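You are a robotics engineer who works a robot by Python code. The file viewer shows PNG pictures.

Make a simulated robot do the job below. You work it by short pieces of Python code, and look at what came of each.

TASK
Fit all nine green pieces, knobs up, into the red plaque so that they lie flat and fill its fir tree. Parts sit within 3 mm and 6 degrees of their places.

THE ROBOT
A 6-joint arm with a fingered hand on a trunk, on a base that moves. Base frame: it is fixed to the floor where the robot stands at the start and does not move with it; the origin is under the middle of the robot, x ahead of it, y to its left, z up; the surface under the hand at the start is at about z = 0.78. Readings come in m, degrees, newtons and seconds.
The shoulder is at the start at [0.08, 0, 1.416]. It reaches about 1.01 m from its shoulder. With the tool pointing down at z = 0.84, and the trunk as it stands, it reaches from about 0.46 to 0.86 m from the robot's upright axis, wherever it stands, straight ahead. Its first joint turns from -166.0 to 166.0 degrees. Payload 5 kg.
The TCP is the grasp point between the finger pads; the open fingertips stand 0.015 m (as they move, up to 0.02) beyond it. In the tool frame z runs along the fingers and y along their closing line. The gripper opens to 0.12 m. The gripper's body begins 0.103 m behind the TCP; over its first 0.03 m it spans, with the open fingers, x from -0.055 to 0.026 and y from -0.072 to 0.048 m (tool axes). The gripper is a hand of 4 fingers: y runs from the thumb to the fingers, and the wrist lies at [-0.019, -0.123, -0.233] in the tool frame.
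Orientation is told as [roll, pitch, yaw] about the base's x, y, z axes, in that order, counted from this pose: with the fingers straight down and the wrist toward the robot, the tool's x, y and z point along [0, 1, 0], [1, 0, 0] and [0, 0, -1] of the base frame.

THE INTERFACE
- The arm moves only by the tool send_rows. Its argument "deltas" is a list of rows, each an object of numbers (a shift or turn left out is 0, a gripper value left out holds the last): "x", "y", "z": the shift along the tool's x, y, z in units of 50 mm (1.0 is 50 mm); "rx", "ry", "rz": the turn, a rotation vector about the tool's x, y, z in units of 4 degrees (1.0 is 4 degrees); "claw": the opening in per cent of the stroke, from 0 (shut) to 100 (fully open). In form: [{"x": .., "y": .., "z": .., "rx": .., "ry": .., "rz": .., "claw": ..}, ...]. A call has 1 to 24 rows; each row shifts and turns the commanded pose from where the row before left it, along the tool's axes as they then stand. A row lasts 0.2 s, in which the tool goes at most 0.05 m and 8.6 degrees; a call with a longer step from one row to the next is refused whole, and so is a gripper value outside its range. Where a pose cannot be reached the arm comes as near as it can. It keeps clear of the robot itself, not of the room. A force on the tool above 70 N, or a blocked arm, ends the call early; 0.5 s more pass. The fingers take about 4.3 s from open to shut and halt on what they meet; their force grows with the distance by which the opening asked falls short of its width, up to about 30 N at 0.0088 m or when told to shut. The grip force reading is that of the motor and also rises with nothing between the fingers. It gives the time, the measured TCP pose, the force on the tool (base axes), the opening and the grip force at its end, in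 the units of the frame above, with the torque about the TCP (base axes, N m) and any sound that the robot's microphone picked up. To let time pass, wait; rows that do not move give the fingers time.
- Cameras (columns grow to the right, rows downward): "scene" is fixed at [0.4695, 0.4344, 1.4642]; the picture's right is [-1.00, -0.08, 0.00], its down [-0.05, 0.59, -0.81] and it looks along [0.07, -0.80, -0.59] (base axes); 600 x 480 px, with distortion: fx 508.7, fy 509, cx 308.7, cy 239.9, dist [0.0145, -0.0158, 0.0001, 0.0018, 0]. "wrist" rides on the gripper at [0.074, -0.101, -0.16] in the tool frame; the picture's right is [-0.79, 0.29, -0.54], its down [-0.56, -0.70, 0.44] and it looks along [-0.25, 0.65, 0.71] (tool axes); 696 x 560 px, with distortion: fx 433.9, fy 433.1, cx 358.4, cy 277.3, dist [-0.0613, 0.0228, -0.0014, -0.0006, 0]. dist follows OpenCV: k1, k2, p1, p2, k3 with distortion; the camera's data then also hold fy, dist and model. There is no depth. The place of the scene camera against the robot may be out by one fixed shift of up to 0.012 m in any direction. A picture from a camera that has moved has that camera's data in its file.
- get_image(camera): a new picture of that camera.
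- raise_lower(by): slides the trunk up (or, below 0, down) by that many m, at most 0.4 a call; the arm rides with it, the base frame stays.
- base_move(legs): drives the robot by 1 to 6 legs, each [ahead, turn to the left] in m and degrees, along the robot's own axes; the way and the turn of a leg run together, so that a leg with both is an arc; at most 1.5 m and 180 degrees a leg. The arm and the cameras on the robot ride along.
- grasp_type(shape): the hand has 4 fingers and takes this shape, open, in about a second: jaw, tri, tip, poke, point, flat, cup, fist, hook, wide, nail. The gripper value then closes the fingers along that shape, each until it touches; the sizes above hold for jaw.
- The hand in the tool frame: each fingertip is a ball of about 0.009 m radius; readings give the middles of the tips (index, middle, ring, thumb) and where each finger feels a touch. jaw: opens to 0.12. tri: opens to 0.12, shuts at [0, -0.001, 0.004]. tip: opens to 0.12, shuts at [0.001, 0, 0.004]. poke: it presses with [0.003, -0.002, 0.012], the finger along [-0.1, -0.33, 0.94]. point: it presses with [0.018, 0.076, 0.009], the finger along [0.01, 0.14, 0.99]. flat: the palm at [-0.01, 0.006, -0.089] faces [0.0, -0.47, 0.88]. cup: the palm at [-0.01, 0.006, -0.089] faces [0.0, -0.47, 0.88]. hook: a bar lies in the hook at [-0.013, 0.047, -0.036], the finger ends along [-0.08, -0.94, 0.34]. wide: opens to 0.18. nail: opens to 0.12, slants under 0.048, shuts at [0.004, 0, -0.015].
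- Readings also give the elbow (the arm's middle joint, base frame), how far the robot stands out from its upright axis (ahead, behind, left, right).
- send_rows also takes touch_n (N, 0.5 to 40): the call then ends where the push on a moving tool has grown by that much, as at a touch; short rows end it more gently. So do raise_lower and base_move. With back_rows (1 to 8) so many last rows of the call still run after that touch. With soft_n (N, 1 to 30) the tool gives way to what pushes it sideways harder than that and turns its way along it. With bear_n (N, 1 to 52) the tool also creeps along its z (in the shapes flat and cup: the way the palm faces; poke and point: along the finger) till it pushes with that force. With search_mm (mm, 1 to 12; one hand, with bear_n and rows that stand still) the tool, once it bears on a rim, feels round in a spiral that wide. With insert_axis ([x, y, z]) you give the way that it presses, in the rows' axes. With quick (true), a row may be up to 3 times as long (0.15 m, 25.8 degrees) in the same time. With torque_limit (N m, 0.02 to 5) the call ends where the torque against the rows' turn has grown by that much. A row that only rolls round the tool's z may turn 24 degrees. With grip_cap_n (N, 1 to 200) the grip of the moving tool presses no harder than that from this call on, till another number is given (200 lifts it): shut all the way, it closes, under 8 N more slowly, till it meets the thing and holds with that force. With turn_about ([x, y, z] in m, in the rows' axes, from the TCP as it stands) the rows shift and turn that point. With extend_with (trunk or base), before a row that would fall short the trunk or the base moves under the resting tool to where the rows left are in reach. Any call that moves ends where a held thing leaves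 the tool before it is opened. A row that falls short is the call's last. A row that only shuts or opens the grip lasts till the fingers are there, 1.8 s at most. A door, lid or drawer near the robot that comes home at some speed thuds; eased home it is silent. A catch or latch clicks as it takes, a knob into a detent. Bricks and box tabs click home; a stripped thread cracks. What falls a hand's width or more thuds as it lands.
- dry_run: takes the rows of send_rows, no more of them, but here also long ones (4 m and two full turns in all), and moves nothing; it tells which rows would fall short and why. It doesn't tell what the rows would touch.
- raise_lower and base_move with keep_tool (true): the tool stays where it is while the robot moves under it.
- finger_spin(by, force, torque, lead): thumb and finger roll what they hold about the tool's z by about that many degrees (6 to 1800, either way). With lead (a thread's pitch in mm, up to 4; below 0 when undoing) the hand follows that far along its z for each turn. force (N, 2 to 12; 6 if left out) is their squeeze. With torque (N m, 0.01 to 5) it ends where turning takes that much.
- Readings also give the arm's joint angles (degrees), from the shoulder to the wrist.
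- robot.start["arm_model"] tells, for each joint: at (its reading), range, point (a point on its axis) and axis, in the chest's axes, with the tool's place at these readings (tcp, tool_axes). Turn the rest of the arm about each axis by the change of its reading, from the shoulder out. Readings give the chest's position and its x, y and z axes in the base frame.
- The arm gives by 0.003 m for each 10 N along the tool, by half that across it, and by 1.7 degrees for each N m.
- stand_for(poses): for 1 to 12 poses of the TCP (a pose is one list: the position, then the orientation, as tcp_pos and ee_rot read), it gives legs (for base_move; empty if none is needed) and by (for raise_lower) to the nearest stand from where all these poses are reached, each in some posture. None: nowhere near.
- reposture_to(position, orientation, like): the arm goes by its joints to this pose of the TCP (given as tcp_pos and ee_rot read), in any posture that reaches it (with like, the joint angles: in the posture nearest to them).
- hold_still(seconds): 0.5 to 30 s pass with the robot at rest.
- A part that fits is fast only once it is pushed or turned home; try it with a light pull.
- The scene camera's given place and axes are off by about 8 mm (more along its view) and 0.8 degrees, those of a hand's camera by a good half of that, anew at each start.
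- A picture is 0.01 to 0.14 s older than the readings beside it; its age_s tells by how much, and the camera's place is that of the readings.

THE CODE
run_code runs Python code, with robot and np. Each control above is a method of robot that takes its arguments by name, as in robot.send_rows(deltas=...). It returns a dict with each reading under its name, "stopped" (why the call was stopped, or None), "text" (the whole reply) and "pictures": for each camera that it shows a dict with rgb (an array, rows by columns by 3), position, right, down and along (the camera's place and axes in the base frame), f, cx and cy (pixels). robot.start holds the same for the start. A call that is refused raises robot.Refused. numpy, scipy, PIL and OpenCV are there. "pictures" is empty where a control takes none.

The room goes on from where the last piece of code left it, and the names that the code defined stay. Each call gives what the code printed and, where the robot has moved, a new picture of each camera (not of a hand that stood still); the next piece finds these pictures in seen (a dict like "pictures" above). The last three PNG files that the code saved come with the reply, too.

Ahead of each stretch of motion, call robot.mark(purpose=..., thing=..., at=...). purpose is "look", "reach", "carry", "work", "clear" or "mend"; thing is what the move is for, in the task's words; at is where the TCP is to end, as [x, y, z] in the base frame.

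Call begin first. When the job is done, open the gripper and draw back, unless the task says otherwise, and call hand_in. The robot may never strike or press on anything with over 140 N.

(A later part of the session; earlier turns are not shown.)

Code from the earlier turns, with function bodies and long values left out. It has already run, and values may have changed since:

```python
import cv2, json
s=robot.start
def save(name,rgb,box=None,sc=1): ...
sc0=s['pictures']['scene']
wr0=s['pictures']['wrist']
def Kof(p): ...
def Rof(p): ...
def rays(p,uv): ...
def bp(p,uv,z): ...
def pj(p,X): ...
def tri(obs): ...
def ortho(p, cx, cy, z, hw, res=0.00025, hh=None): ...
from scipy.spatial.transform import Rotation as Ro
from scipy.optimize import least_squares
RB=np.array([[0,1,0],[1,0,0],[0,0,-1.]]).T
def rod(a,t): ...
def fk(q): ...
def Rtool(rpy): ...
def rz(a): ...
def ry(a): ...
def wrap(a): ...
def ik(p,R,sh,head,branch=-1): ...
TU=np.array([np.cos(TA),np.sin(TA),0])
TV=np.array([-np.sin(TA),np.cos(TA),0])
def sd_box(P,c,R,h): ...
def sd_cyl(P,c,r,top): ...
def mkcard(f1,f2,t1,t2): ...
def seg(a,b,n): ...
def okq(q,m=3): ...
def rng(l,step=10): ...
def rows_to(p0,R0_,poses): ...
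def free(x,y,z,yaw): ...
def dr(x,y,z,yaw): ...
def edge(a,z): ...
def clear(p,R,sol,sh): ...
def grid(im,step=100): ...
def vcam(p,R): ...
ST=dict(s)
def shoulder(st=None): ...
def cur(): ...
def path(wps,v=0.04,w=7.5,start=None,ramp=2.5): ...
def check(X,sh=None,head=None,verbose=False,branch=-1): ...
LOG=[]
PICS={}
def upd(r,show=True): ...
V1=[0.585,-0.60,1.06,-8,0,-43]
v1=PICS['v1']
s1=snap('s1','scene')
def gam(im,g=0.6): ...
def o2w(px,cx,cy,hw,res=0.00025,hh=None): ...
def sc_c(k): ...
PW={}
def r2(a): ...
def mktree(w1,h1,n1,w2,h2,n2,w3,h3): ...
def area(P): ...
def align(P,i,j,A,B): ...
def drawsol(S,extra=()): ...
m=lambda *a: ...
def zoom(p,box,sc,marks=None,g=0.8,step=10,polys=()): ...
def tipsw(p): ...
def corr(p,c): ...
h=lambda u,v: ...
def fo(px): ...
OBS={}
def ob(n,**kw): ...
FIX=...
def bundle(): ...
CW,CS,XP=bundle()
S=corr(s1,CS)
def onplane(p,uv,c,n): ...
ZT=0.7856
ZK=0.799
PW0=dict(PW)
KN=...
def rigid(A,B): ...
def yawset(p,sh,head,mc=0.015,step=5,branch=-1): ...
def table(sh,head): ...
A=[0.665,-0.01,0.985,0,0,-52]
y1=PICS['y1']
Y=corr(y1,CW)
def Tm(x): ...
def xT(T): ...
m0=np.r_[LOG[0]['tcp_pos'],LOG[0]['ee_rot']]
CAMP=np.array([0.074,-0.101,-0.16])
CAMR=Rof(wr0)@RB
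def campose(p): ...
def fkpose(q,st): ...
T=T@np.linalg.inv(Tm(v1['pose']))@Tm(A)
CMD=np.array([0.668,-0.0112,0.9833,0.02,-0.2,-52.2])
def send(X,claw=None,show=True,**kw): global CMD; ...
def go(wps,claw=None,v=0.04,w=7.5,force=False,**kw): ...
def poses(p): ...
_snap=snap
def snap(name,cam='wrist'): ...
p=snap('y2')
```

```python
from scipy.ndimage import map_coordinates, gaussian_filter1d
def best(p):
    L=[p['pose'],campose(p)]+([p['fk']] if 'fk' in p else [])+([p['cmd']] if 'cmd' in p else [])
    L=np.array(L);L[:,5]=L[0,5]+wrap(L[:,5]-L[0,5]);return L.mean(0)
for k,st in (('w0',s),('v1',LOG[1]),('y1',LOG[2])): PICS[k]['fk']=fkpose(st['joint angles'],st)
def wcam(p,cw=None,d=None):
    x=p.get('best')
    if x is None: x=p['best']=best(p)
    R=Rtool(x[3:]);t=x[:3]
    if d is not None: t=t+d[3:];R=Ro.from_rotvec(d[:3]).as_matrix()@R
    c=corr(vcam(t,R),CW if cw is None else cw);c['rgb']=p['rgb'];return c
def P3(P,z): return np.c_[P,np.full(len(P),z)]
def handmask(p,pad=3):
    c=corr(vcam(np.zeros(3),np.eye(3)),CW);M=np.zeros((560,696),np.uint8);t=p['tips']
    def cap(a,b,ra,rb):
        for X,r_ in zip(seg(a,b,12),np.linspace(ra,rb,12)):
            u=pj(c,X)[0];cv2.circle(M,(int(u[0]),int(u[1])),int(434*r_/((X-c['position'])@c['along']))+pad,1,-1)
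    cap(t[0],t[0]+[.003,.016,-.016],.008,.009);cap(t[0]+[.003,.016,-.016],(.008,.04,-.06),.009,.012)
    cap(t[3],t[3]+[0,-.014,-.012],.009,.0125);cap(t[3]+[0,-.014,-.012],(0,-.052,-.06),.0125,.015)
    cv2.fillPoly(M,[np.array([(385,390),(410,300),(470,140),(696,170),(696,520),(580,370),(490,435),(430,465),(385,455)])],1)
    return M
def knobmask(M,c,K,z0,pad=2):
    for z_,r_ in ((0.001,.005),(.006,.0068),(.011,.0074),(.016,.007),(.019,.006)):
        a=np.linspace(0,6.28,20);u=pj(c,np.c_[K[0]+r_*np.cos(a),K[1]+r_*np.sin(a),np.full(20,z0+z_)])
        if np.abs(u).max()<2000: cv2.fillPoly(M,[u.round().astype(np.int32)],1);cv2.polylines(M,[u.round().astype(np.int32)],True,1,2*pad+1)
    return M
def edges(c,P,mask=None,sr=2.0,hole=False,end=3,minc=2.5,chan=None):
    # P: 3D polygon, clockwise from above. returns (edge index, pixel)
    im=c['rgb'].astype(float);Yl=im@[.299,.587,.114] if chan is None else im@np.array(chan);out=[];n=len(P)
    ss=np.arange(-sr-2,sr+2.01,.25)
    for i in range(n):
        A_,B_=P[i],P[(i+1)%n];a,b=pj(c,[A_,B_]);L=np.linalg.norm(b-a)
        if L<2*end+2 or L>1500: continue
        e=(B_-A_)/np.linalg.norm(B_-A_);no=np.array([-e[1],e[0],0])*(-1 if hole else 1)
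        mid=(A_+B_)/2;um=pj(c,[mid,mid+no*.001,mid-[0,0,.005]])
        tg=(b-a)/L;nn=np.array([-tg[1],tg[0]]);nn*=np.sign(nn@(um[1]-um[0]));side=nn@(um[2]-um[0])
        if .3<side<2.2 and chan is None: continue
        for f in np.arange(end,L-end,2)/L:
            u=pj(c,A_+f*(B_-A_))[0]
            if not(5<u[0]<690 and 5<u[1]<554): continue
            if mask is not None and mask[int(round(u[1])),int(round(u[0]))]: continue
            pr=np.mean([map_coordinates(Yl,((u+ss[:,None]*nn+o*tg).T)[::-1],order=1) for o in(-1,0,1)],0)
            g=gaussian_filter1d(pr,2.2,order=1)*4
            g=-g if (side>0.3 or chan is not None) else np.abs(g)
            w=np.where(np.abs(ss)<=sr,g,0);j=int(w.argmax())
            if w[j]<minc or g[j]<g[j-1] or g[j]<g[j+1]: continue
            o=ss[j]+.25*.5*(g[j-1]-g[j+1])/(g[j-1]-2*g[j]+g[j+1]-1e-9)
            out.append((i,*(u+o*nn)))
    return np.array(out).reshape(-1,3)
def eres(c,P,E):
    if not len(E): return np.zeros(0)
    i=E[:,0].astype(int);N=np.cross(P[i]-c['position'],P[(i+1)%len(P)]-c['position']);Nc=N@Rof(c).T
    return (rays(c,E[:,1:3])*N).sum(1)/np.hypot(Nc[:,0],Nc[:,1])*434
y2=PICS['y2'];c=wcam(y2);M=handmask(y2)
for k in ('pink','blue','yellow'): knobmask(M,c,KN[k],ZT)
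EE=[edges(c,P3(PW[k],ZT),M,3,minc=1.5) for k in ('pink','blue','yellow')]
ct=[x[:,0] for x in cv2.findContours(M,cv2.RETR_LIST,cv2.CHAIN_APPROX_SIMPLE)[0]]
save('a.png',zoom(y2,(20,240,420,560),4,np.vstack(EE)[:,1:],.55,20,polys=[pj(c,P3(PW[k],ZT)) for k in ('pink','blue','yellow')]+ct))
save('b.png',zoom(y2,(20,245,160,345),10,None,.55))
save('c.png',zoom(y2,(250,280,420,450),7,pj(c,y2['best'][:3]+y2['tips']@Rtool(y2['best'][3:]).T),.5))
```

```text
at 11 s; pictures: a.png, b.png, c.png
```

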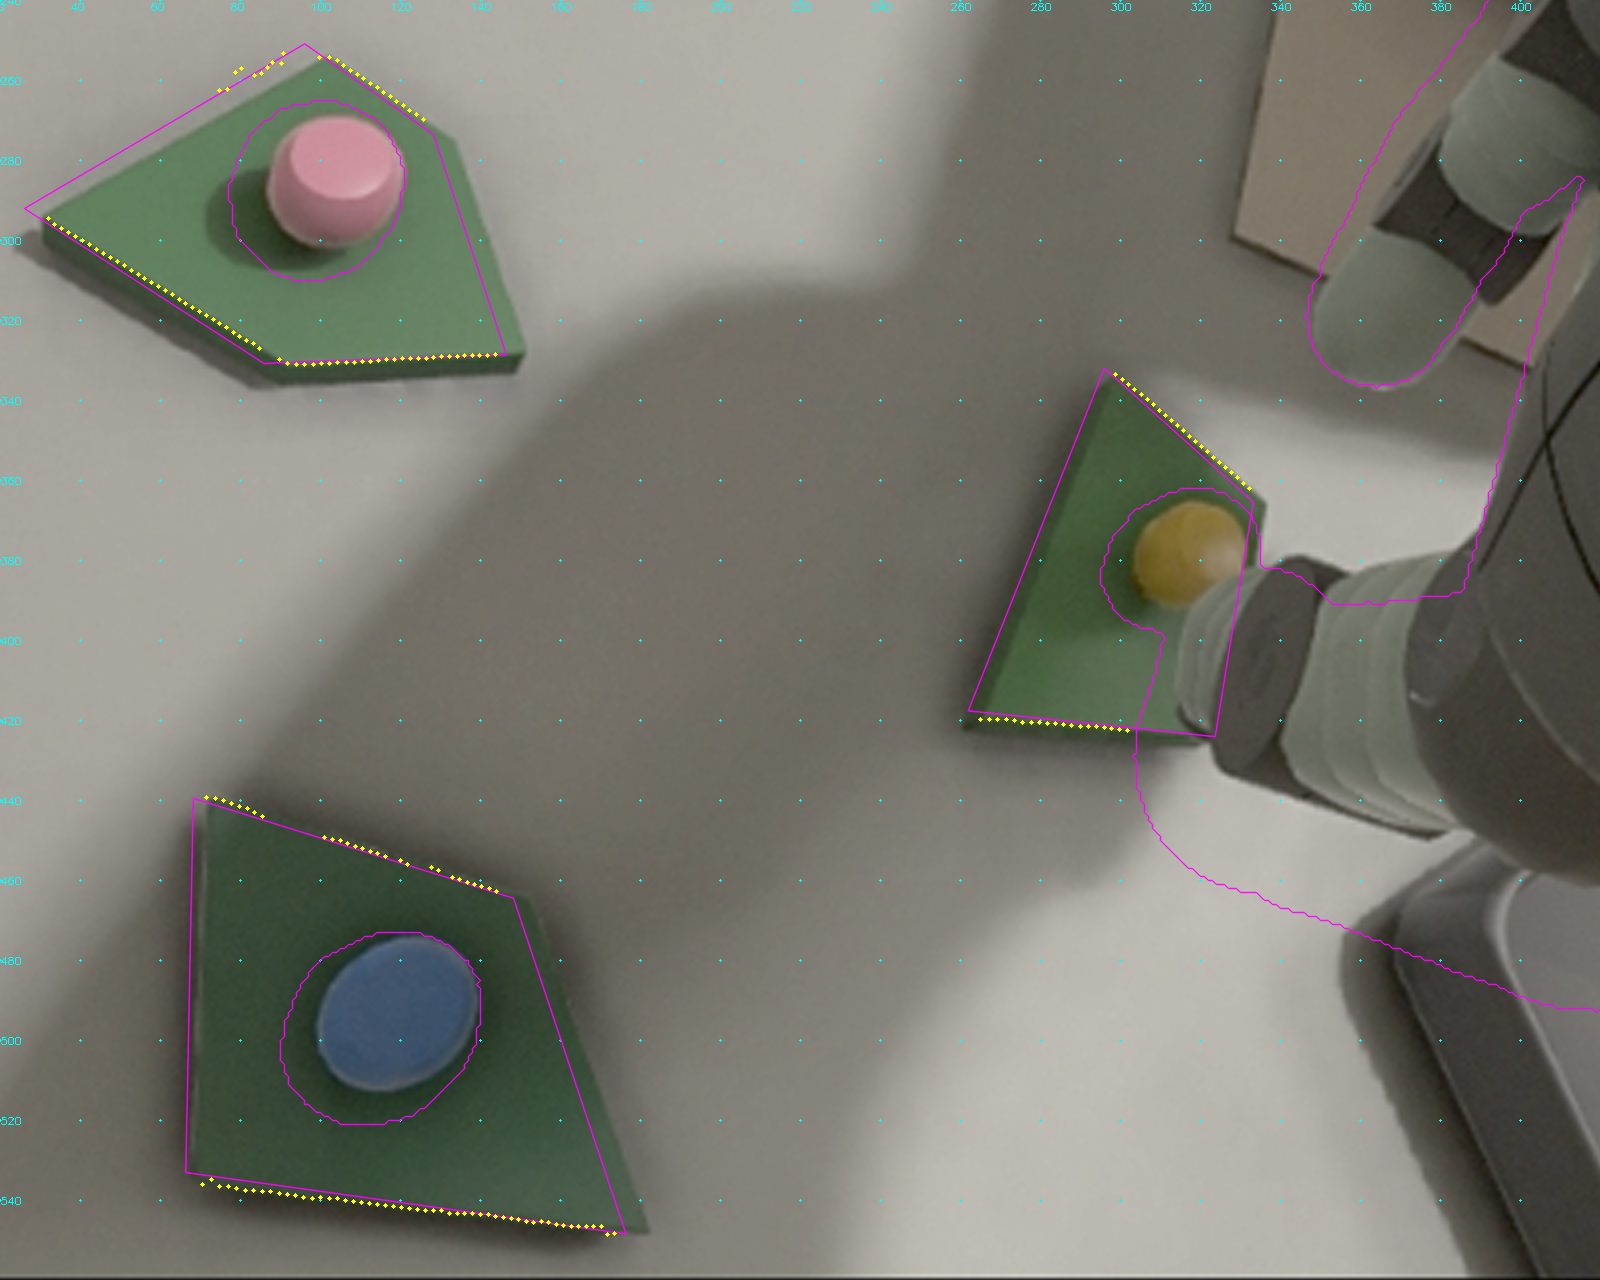

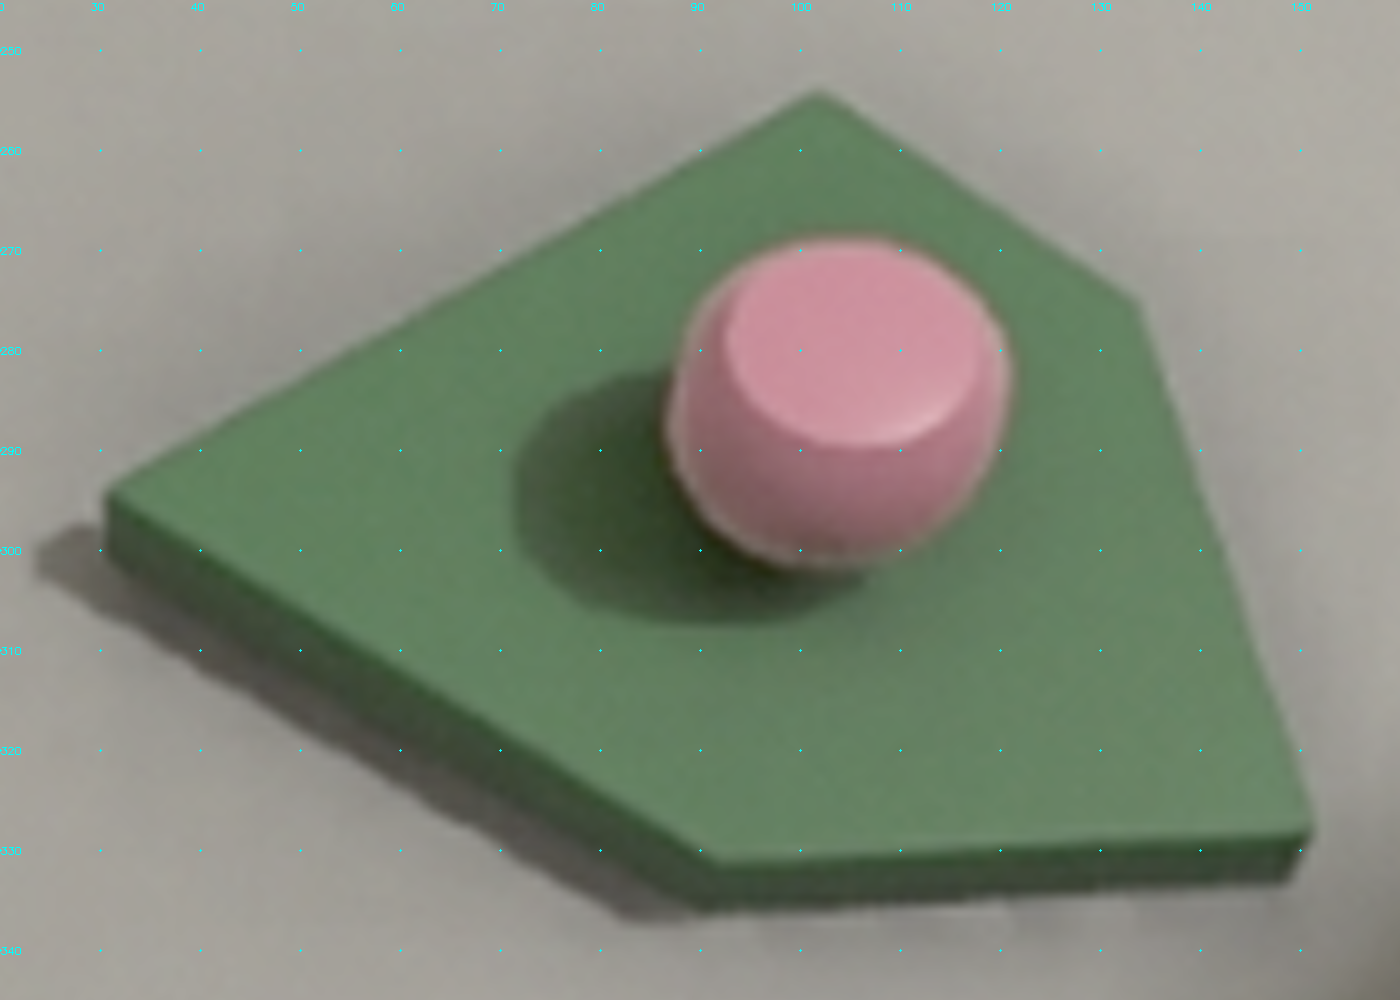

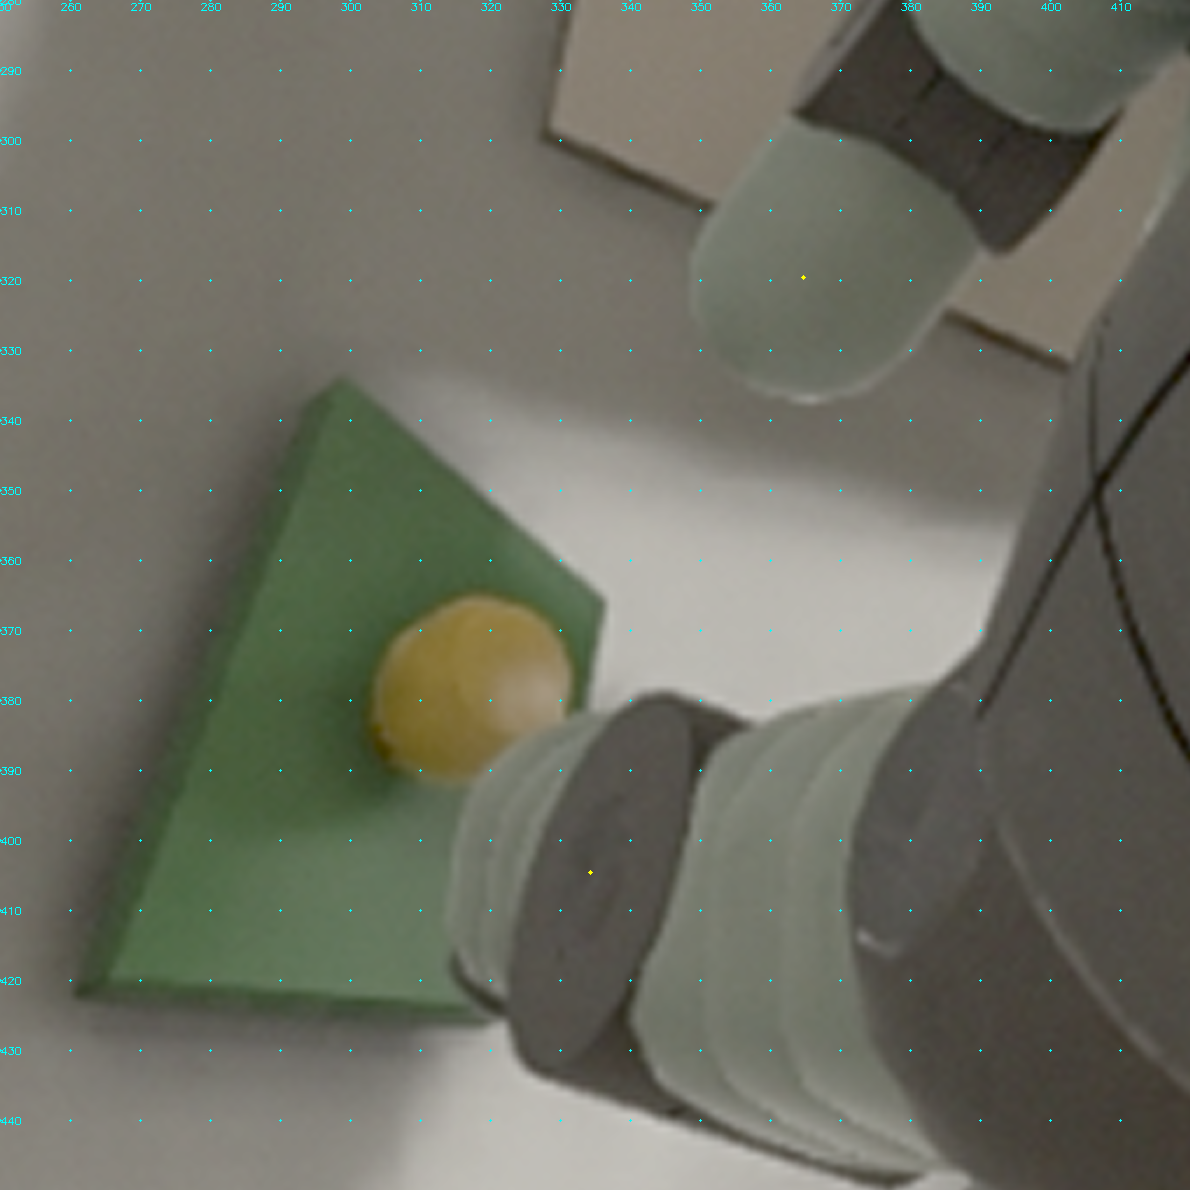

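```python
VY2=dict(pink=[(31,294.3),(101.8,254),(133.7,275),(151.3,328),(91.5,331.2)],blue=[(69.3,535.5),(72,439.3),(152.5,464.8),(182.5,548)],yellow=[(264.7,419.6),(299,333.3),(336.6,365.7)])
VY1=dict(pink=[(264.7,323.7),(298.4,335.5),(299.4,353.2),(282,375.4),(264.7,353)],blue=[(185.8,400),(220.8,376.5),(227.5,415.3),(198,453)],yellow=[(277.8,458.2),(332.3,449.5),(331.6,484.3),(296,498.7)])
for k in VY1:
    su=pj(s1,P3(PW0[k],.787))
    for i,u in enumerate(VY1[k]):
        ob('T_%s%d'%(k,i),y1=u,s0=tuple(su[i]))
        if i<len(VY2[k]): ob('T_%s%d'%(k,i),y2=VY2[k][i])
ob('K_pink',y1=(290.3,341.2),y2=(105.3,279.5),s0=(188.7,364.2));ob('K_blue',y1=(214.7,403.6),s0=(190.2,410.7));ob('K_yellow',y1=(319.7,470.6),y2=(321.3,376.3),s0=(253.5,381.9))
ob('b_card',y1=h(730,914),y2=(327.8,298.5),s0=(270.3,361.8))
ob('T_t1',y1=h(1275,1051))
TIPOBS=[(y2['tips'][0],(366.1,319.8),.6)]
def bundle():
    names=list(OBS);X0=np.array([tri([(PICS[k],uv) for k,uv in OBS[n].items()])[0] for n in names])
    ims=sorted(set(sum([list(o) for o in OBS.values()],[])));wi=[k for k in ims if k!='s0'];nw=len(wi)
    idx={k:[i for i,n in enumerate(names) if k in OBS[n]] for k in ims};UV={k:np.array([OBS[names[i]][k] for i in idx[k]]) for k in ims}
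    grp={g:[i for i,n in enumerate(names) if n[0]==g] for g in 'PTK'}
    def res(x,pr=False):
        cw,cs=x[:6],x[6:12];D=x[15:15+6*nw].reshape(-1,6);X=x[15+6*nw:].reshape(-1,3)
        C={k:wcam(PICS[k],cw,d) for k,d in zip(wi,D)};C['s0']=corr(sc0,cs)
        r=[cw/np.r_[[.005]*3,[.003]*3],cs/np.r_[[.012]*3,[.01]*3],(D/np.r_[[.0012]*3,[.0004]*3]).ravel()]
        for k in ims:
            e=pj(C[k],X[idx[k]])-UV[k];r.append(e.ravel()/(.5 if k in('s0','w0') else .35))
            if pr: print(k,e.std())
        for j,g in enumerate('PTK'): r.append((X[grp[g],2]-x[12+j])/.0001)
        for k,P,uv in FIX[:4]: r.append((pj(C[k],P)[0]-uv)/.8)
        c0=corr(vcam(np.zeros(3),np.eye(3)),cw)
        for P,uv,sg in TIPOBS: r.append((pj(c0,P)[0]-uv)/sg)
        return np.concatenate(r)
    o=least_squares(res,np.r_[np.zeros(12),.795,.787,.803,np.zeros(6*nw),X0.ravel()],x_scale=.001,loss='soft_l1',f_scale=2)
    res(o.x,True)
    print('cost',o.cost,len(o.fun),'cw',o.x[:6],'cs',o.x[6:12],'z',o.x[12:15],'sd',np.sqrt(np.diag(np.linalg.inv(o.jac.T@o.jac)))[:15])
    for k,d in zip(wi,o.x[15:15+6*nw].reshape(-1,6)): PICS[k]['d']=d;print(k,d)
    return o.x[:6],o.x[6:12],dict(zip(names,o.x[15+6*nw:].reshape(-1,3))),o.x[12:15]
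CW,CS,XP,(ZP,ZT,ZKT)=bundle();S=corr(s1,CS)
print({k:v for k,v in XP.items() if k[0] in 'Kb'})
for k in VY1: PW[k]=np.array([XP['T_%s%d'%(k,i)][:2] for i in range(len(VY1[k]))]);KN[k]=XP['K_'+k][:2]
c=wcam(y2,d=y2['d']);a=np.linspace(0,6.28,40)
def ring(K,z,r): return np.c_[K[0]+r*np.cos(a),K[1]+r*np.sin(a),np.full(40,z)]
save('b.png',zoom(y2,(20,245,160,345),10,None,.55,polys=[pj(c,P3(PW['pink'],ZT)),pj(c,P3(PW['pink'],ZT-.005)),pj(c,ring(KN['pink'],ZKT,.005)),pj(c,ring(KN['pink'],ZKT-.006,.007))]))
```

```text
s0 0.2647144605194139
v1 0.23185348348036108
w0 0.2835580092398206
y1 0.37259090853189375
y2 0.17729146537528623
cost 45.759094923904705 289 cw [ 0.0001 -0.0029  0.0007 -0.0003  0.0048 -0.0037] cs [ 0.0029 -0.0019 -0.0038 -0.0087  0.0051  0.0037] z [0.7973 0.787  0.8025] sd [0.0023 0.0018 0.0019 0.0005 0.0006 0.0009 0.0024 0.0023 0.0014 0.0023
 0.0024 0.0016 0.0015 0.0008 0.001 ]
v1 [ 0.0003 -0.0001 -0.0003 -0.0001  0.     -0.0001]
w0 [-0.0002 -0.0002 -0.0003  0.0001  0.      0.0002]
y1 [-0.0001 -0.      0.0008 -0.0002 -0.0001  0.0001]
y2 [ 0.      0.0002 -0.0001  0.0002  0.0001 -0.0002]
{'K_pink': array([ 0.7159, -0.0921,  0.8025]), 'K_blue': array([ 0.6905, -0.0072,  0.8025]), 'K_yellow': array([ 0.6055, -0.0651,  0.8025]), 'b_card': array([ 0.5893, -0.1267,  0.7797])}
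at 11 s; pictures: b.png
```

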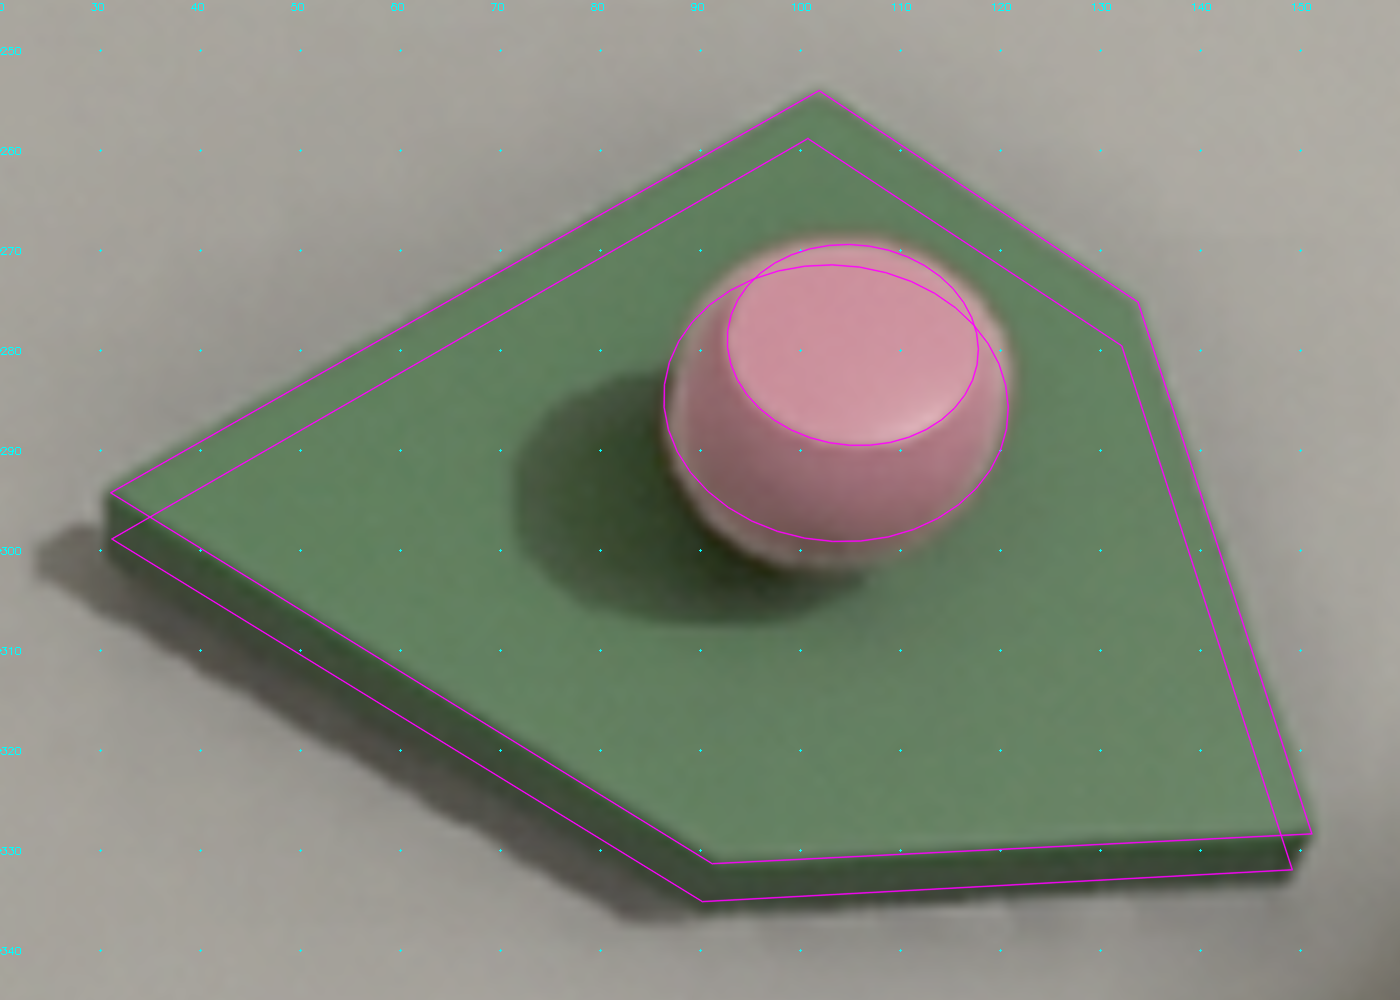

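```python
go([[*KN['yellow'],0.8045,0,0,-112]],claw=18,v=0.012)
p=snap('y3');poses(p);print(p['tips'])
c=wcam(p)
def ov(c,k,z=None):
    z=ZT if z is None else z
    return [pj(c,P3(PW[k],z)),pj(c,ring(KN[k],z+.0155,.005))]
save('a.png',zoom(p,(260,280,430,450),7,pj(c,p['best'][:3]+p['tips']@Rtool(p['best'][3:]).T),.5,polys=ov(c,'yellow')))
save('b.png',zoom(snap('s2','scene'),(215,345,295,415),12))
```

```text
rows 5 clear (0.034, 'bin', 2) limits ok True qmin [  -6.   26.    0.   65.  -35. -112.  109.] qmax [  -6.   26.    0.   71.  -34. -108.  112.]
t 12.2 | stopped None | tcp_pos [0.6061, -0.0637, 0.8041] | ee_rot [0.1, 0.0, -111.9] | contact_force [-0.3, -0.3, 1.2] | width 0.0235 | gripper_force 0.0 {"joints allow a turn about the tool's z of": [60.0, -260.0]}
 cmd [   0.6055   -0.0651    0.8045    0.        0.     -112.    ] 
 tcp [   0.6061   -0.0637    0.8041    0.1       0.     -111.9   ] 
 cam [   0.6044   -0.0649    0.8035    0.0713   -0.0956 -111.9822] 
 fk  [   0.6062   -0.0651    0.8036    0.0963   -0.0173 -111.9753]
[[ 0.001   0.0195  0.0049]
 [-0.0129 -0.0035 -0.0549]
 [-0.0335 -0.0085 -0.0648]
 [ 0.0005 -0.0211  0.0028]]
at 12 s; pictures: scene, wrist, a.png, b.png
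```

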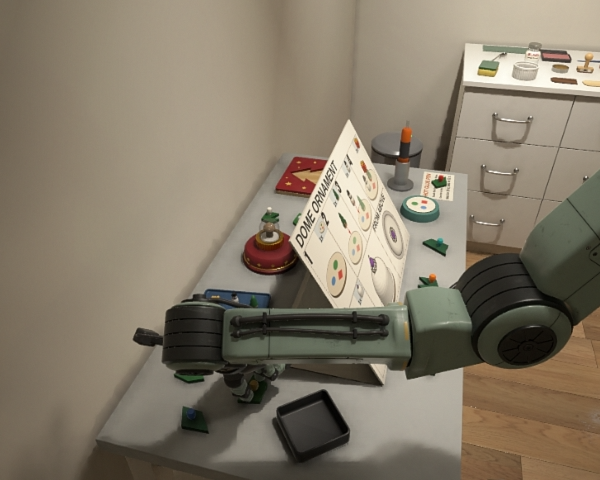

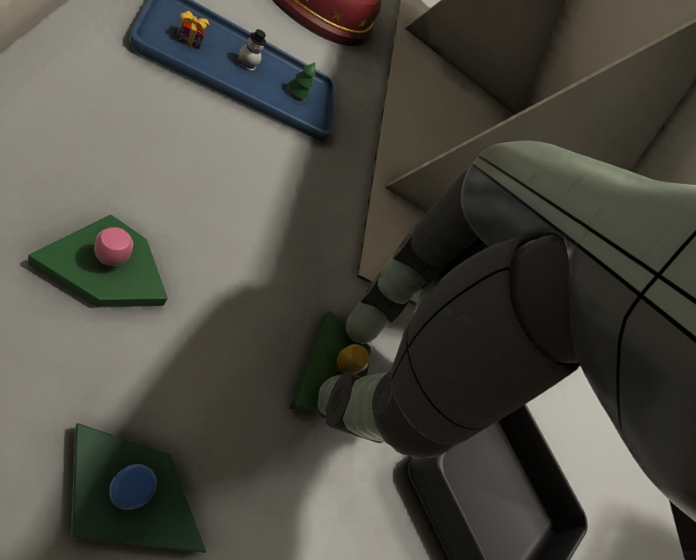

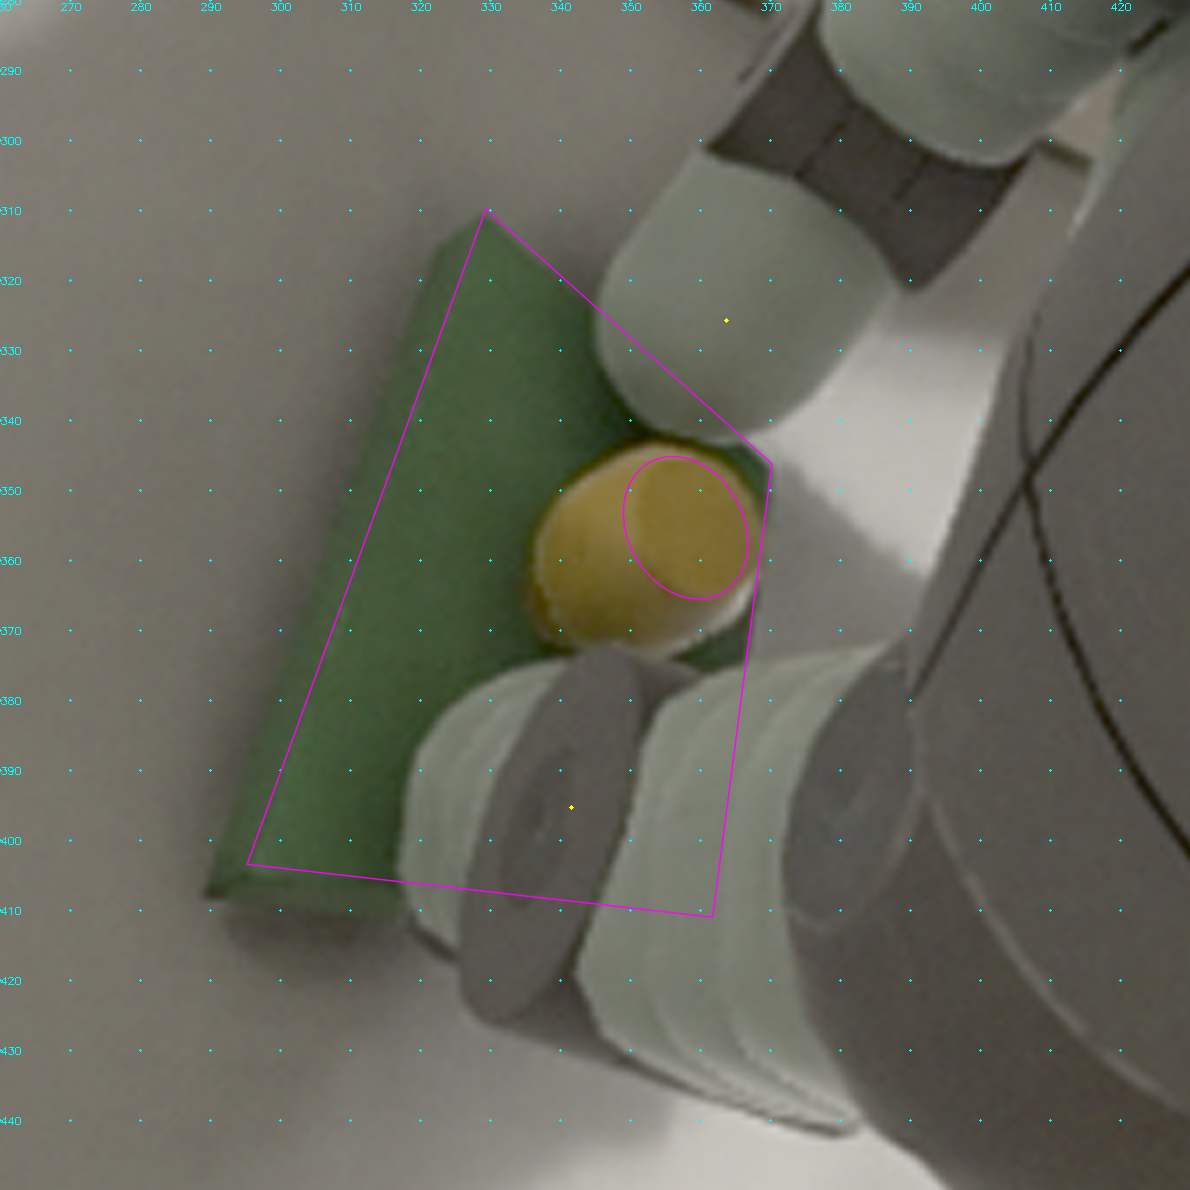

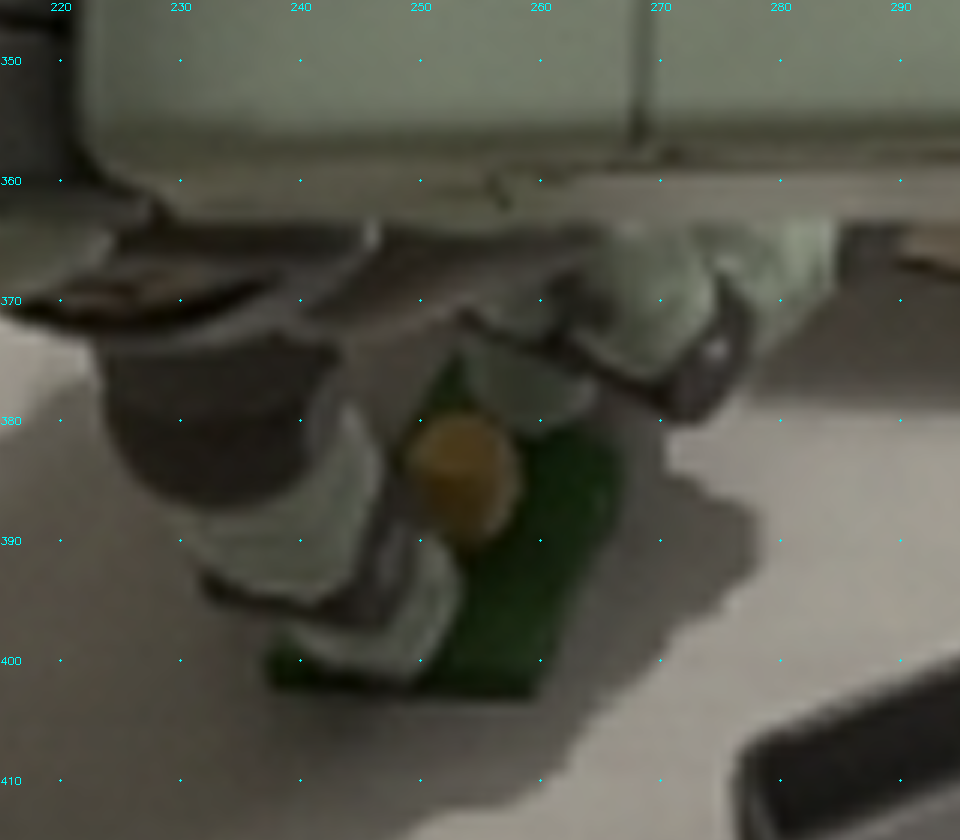

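```python
GOFF=np.array([.0007,-.0005,0])
def gpos(K,z,rpy): return np.r_[np.r_[K,z]-Rtool(rpy)@GOFF,rpy]
g=gpos(KN['yellow'],.8035,[0,0,-112])
X=[g-[0,0,.0007*i,0,0,0] for i in range(7)]
r=send(X,touch_n=2.0,show='all')
p=snap('y4');poses(p)
```

```text
t: 13.2
tcp_pos: [0.6059, -0.0635, 0.804]
ee_rot: [0.0, 0.0, -111.9]
contact_force: [1.1, 0.4, 0.4]
torque: [-0.02, 0.02, -0.01]
width: 0.023
gripper_force: 0.1
shape: tip
fingertips: [[0.001, 0.0195, 0.0049], [-0.0129, -0.0035, -0.0549], [-0.0335, -0.0085, -0.0648], [0.0005, -0.0211, 0.0028]]
touch: [[0.0049, 0.0221, 0.0156], -, -, -]
joint angles: [-5.9, 26.3, 0.0, 64.8, -33.9, -107.3, 112.3]
elbow: [0.2927, 0.0232, 1.0681]
joints allow a turn about the tool's z of: [60.0, -260.0]
trunk travel left (down, up): [-0.696, 0.144]
robot x, y, heading: [-0.0011, -0.001, -0.1]
stands out: [0.737, 0.296, 0.338, 0.338]
chest position: [0.0008, -0.001, 1.4159]
chest axes: [[1.0, 0.0, 0.0], [0.0, 1.0, 0.0], [0.0, 0.0, 1.0]]
stopped in row 3: the force on the tool changed by as much as was asked; the commanded pose now lies on the row's line, as far along as the tool got {'touch': [[0.0049, 0.0221, 0.0156], None, None, None], "joints allow a turn about the tool's z of": [60.0, -260.0], 'stopped in row 3': "the force on the tool changed by as much as was asked; the commanded pose now lies on the row's line, as far along as the tool got"}
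 cmd [   0.6059   -0.0635    0.804     0.        0.     -111.9   ] 
 tcp [   0.6059   -0.0635    0.804     0.        0.     -111.9   ] 
 cam [   0.6041   -0.0647    0.8033    0.0629   -0.1023 -111.9728] 
 fk  [   0.6053   -0.0651    0.8032    0.0119   -0.0594 -112.031 ]
at 13 s; pictures: scene, wrist
```

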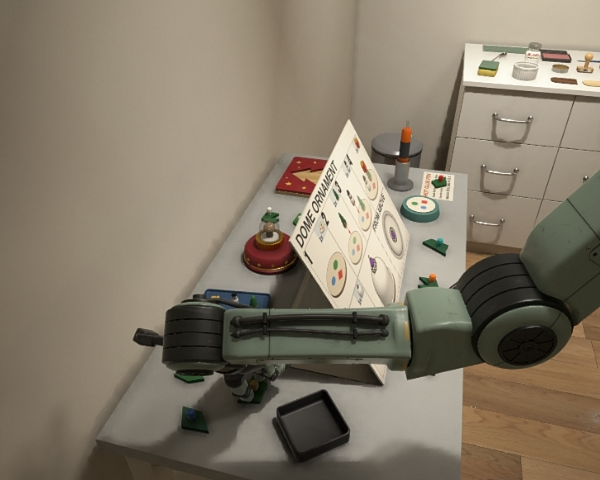

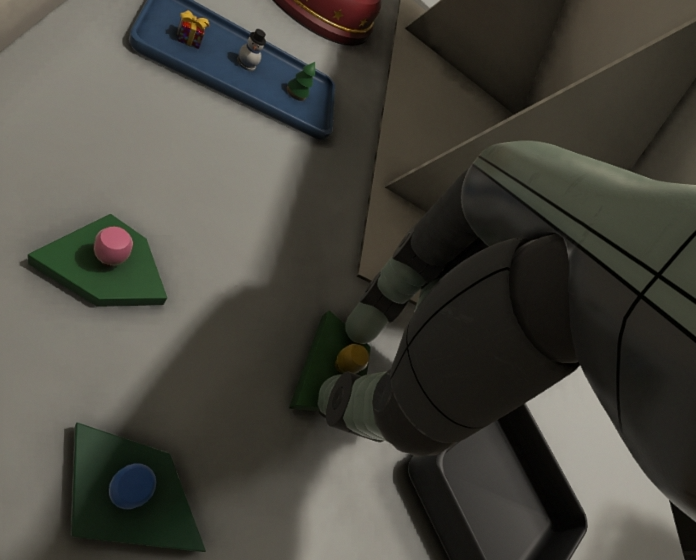

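```python
CMD=g.copy();CMD[2]=.8038
g2=g.copy();g2[2]=.8044
r=send([g2,g2,g2],claw=[None,0,0],grip_cap_n=8,show='all')
p=snap('y5');poses(p)
c=wcam(p)
save('a.png',zoom(p,(260,280,430,450),7,pj(c,p['best'][:3]+p['tips']@Rtool(p['best'][3:]).T),.5,polys=ov(c,'yellow')))
```

```text
t: 15.0
tcp_pos: [0.6046, -0.064, 0.8042]
ee_rot: [0.0, 0.0, -111.9]
contact_force: [-0.8, 0.6, 0.2]
mean force: [0.2, 0.24, -0.07]
torque: [-0.02, 0.02, 0.02]
width: 0.0092
gripper_force: 7.7
shape: tip
fingertips: [[0.0031, 0.0121, 0.0052], [-0.0121, -0.0038, -0.0645], [-0.033, -0.0071, -0.0737], [0.0012, -0.0149, 0.0033]]
touch: [[0.0009, 0.0055, 0.0049], -, -, [-0.001, -0.0078, 0.0035]]
joint angles: [-5.9, 26.3, 0.0, 65.0, -33.9, -107.4, 112.2]
elbow: [0.2927, 0.0232, 1.0681]
joints allow a turn about the tool's z of: [60.0, -260.0]
trunk travel left (down, up): [-0.696, 0.144]
robot x, y, heading: [-0.0011, -0.001, -0.1]
stands out: [0.737, 0.296, 0.338, 0.338]
chest position: [0.0009, -0.001, 1.4159]
chest axes: [[1.0, 0.0, -0.0001], [0.0, 1.0, 0.0], [0.0001, 0.0, 1.0]] {'mean force': [0.2, 0.24, -0.07], 'touch': [[0.0009, 0.0055, 0.0049], None, None, [-0.001, -0.0078, 0.0035]], "joints allow a turn about the tool's z of": [60.0, -260.0]}
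 cmd [   0.6047   -0.0653    0.8044    0.        0.     -112.    ] 
 tcp [   0.6046   -0.064     0.8042    0.        0.     -111.9   ] 
 cam [   0.604    -0.0639    0.8043    0.1125   -0.0141 -111.9757] 
 fk  [   0.6057   -0.065     0.8042    0.0492   -0.0058 -112.007 ]
at 15 s; pictures: scene, wrist, a.png
```

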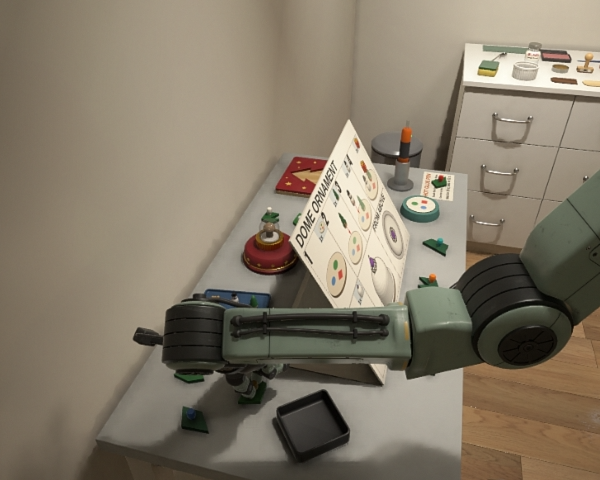

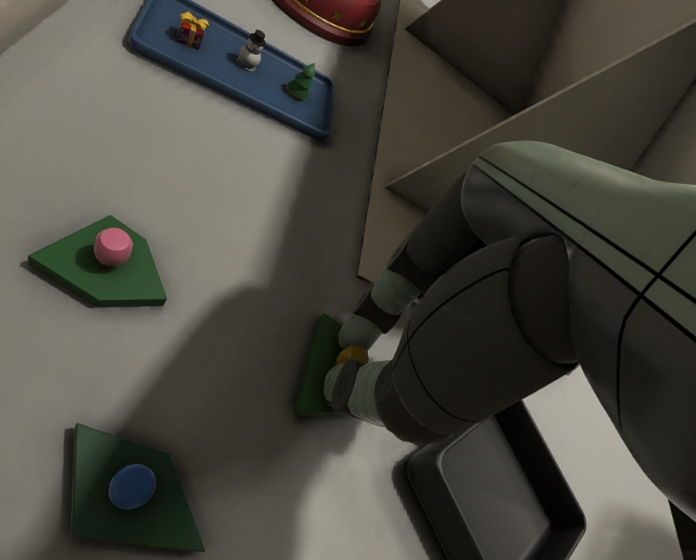

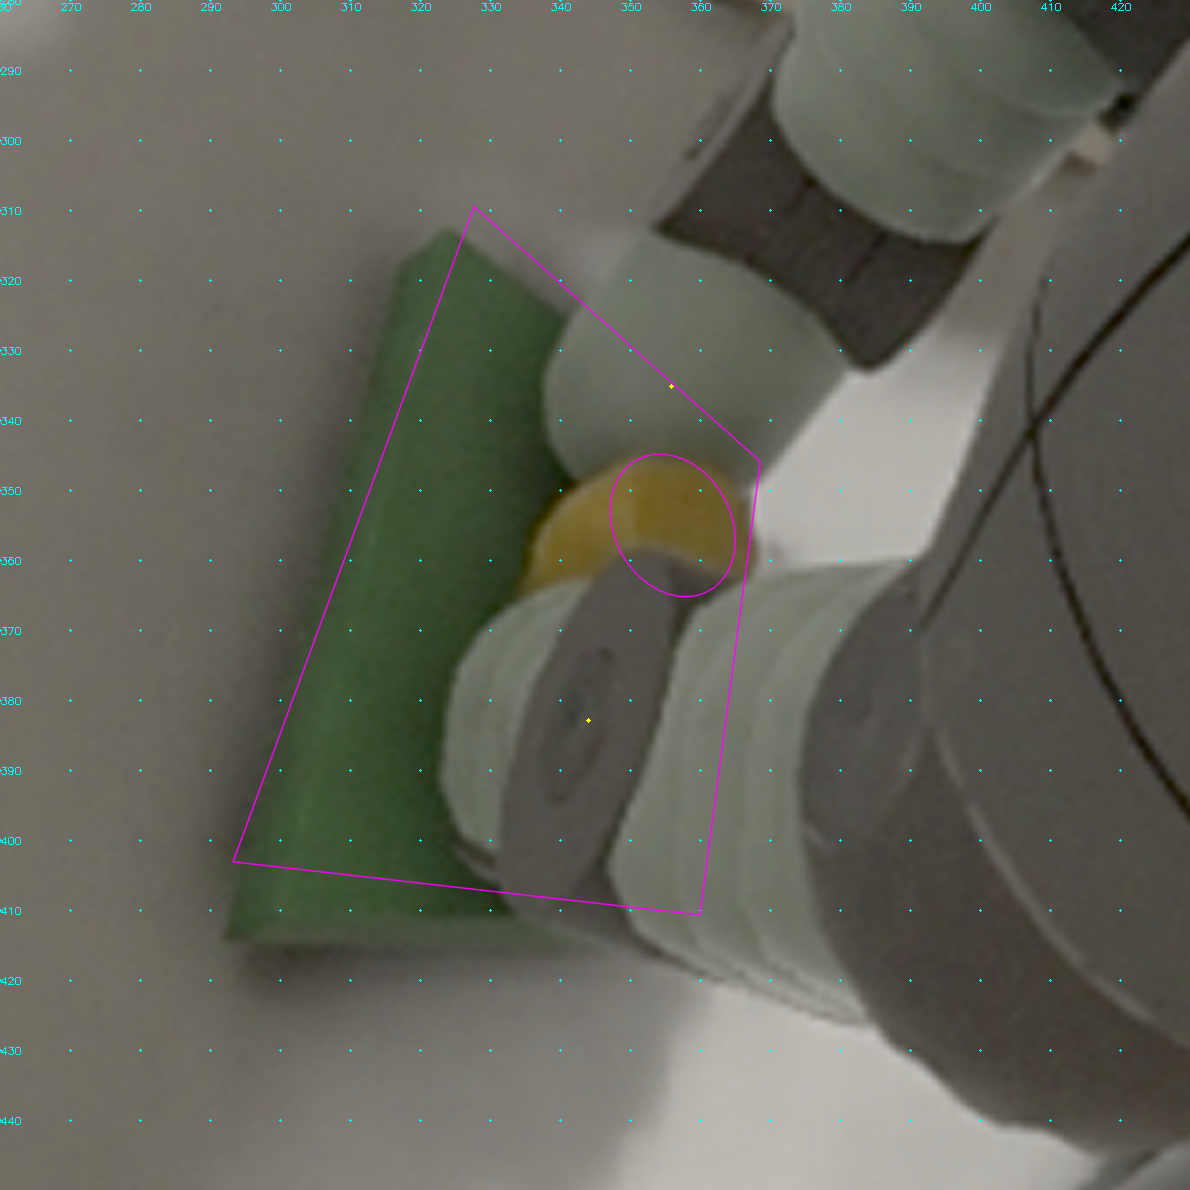

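```python
r=upd(robot.hold_still(seconds=1.0));print(r['fingertips'])
p=snap('y6');c=wcam(PICS['y5'])
save('a.png',np.hstack([zoom(PICS[k],(280,300,390,430),7,None,.5,polys=ov(c,'yellow')) for k in('y5','y6')]))
```

```text
t 16.0 | stopped None | tcp_pos [0.6046, -0.064, 0.8042] | ee_rot [0.0, 0.0, -111.9] | contact_force [-0.4, 0.7, 0.6] | width 0.0076 | gripper_force 7.7 {'mean force': [0.04, 0.15, -0.03], 'touch': [[0.0006, 0.0062, 0.005], None, None, [-0.0013, -0.0072, 0.0036]]}
[[0.0031, 0.0121, 0.0052], [-0.0119, -0.0042, -0.069], [-0.0328, -0.0047, -0.0779], [0.0012, -0.0149, 0.0033]]
at 16 s; pictures: scene, wrist, a.png
```

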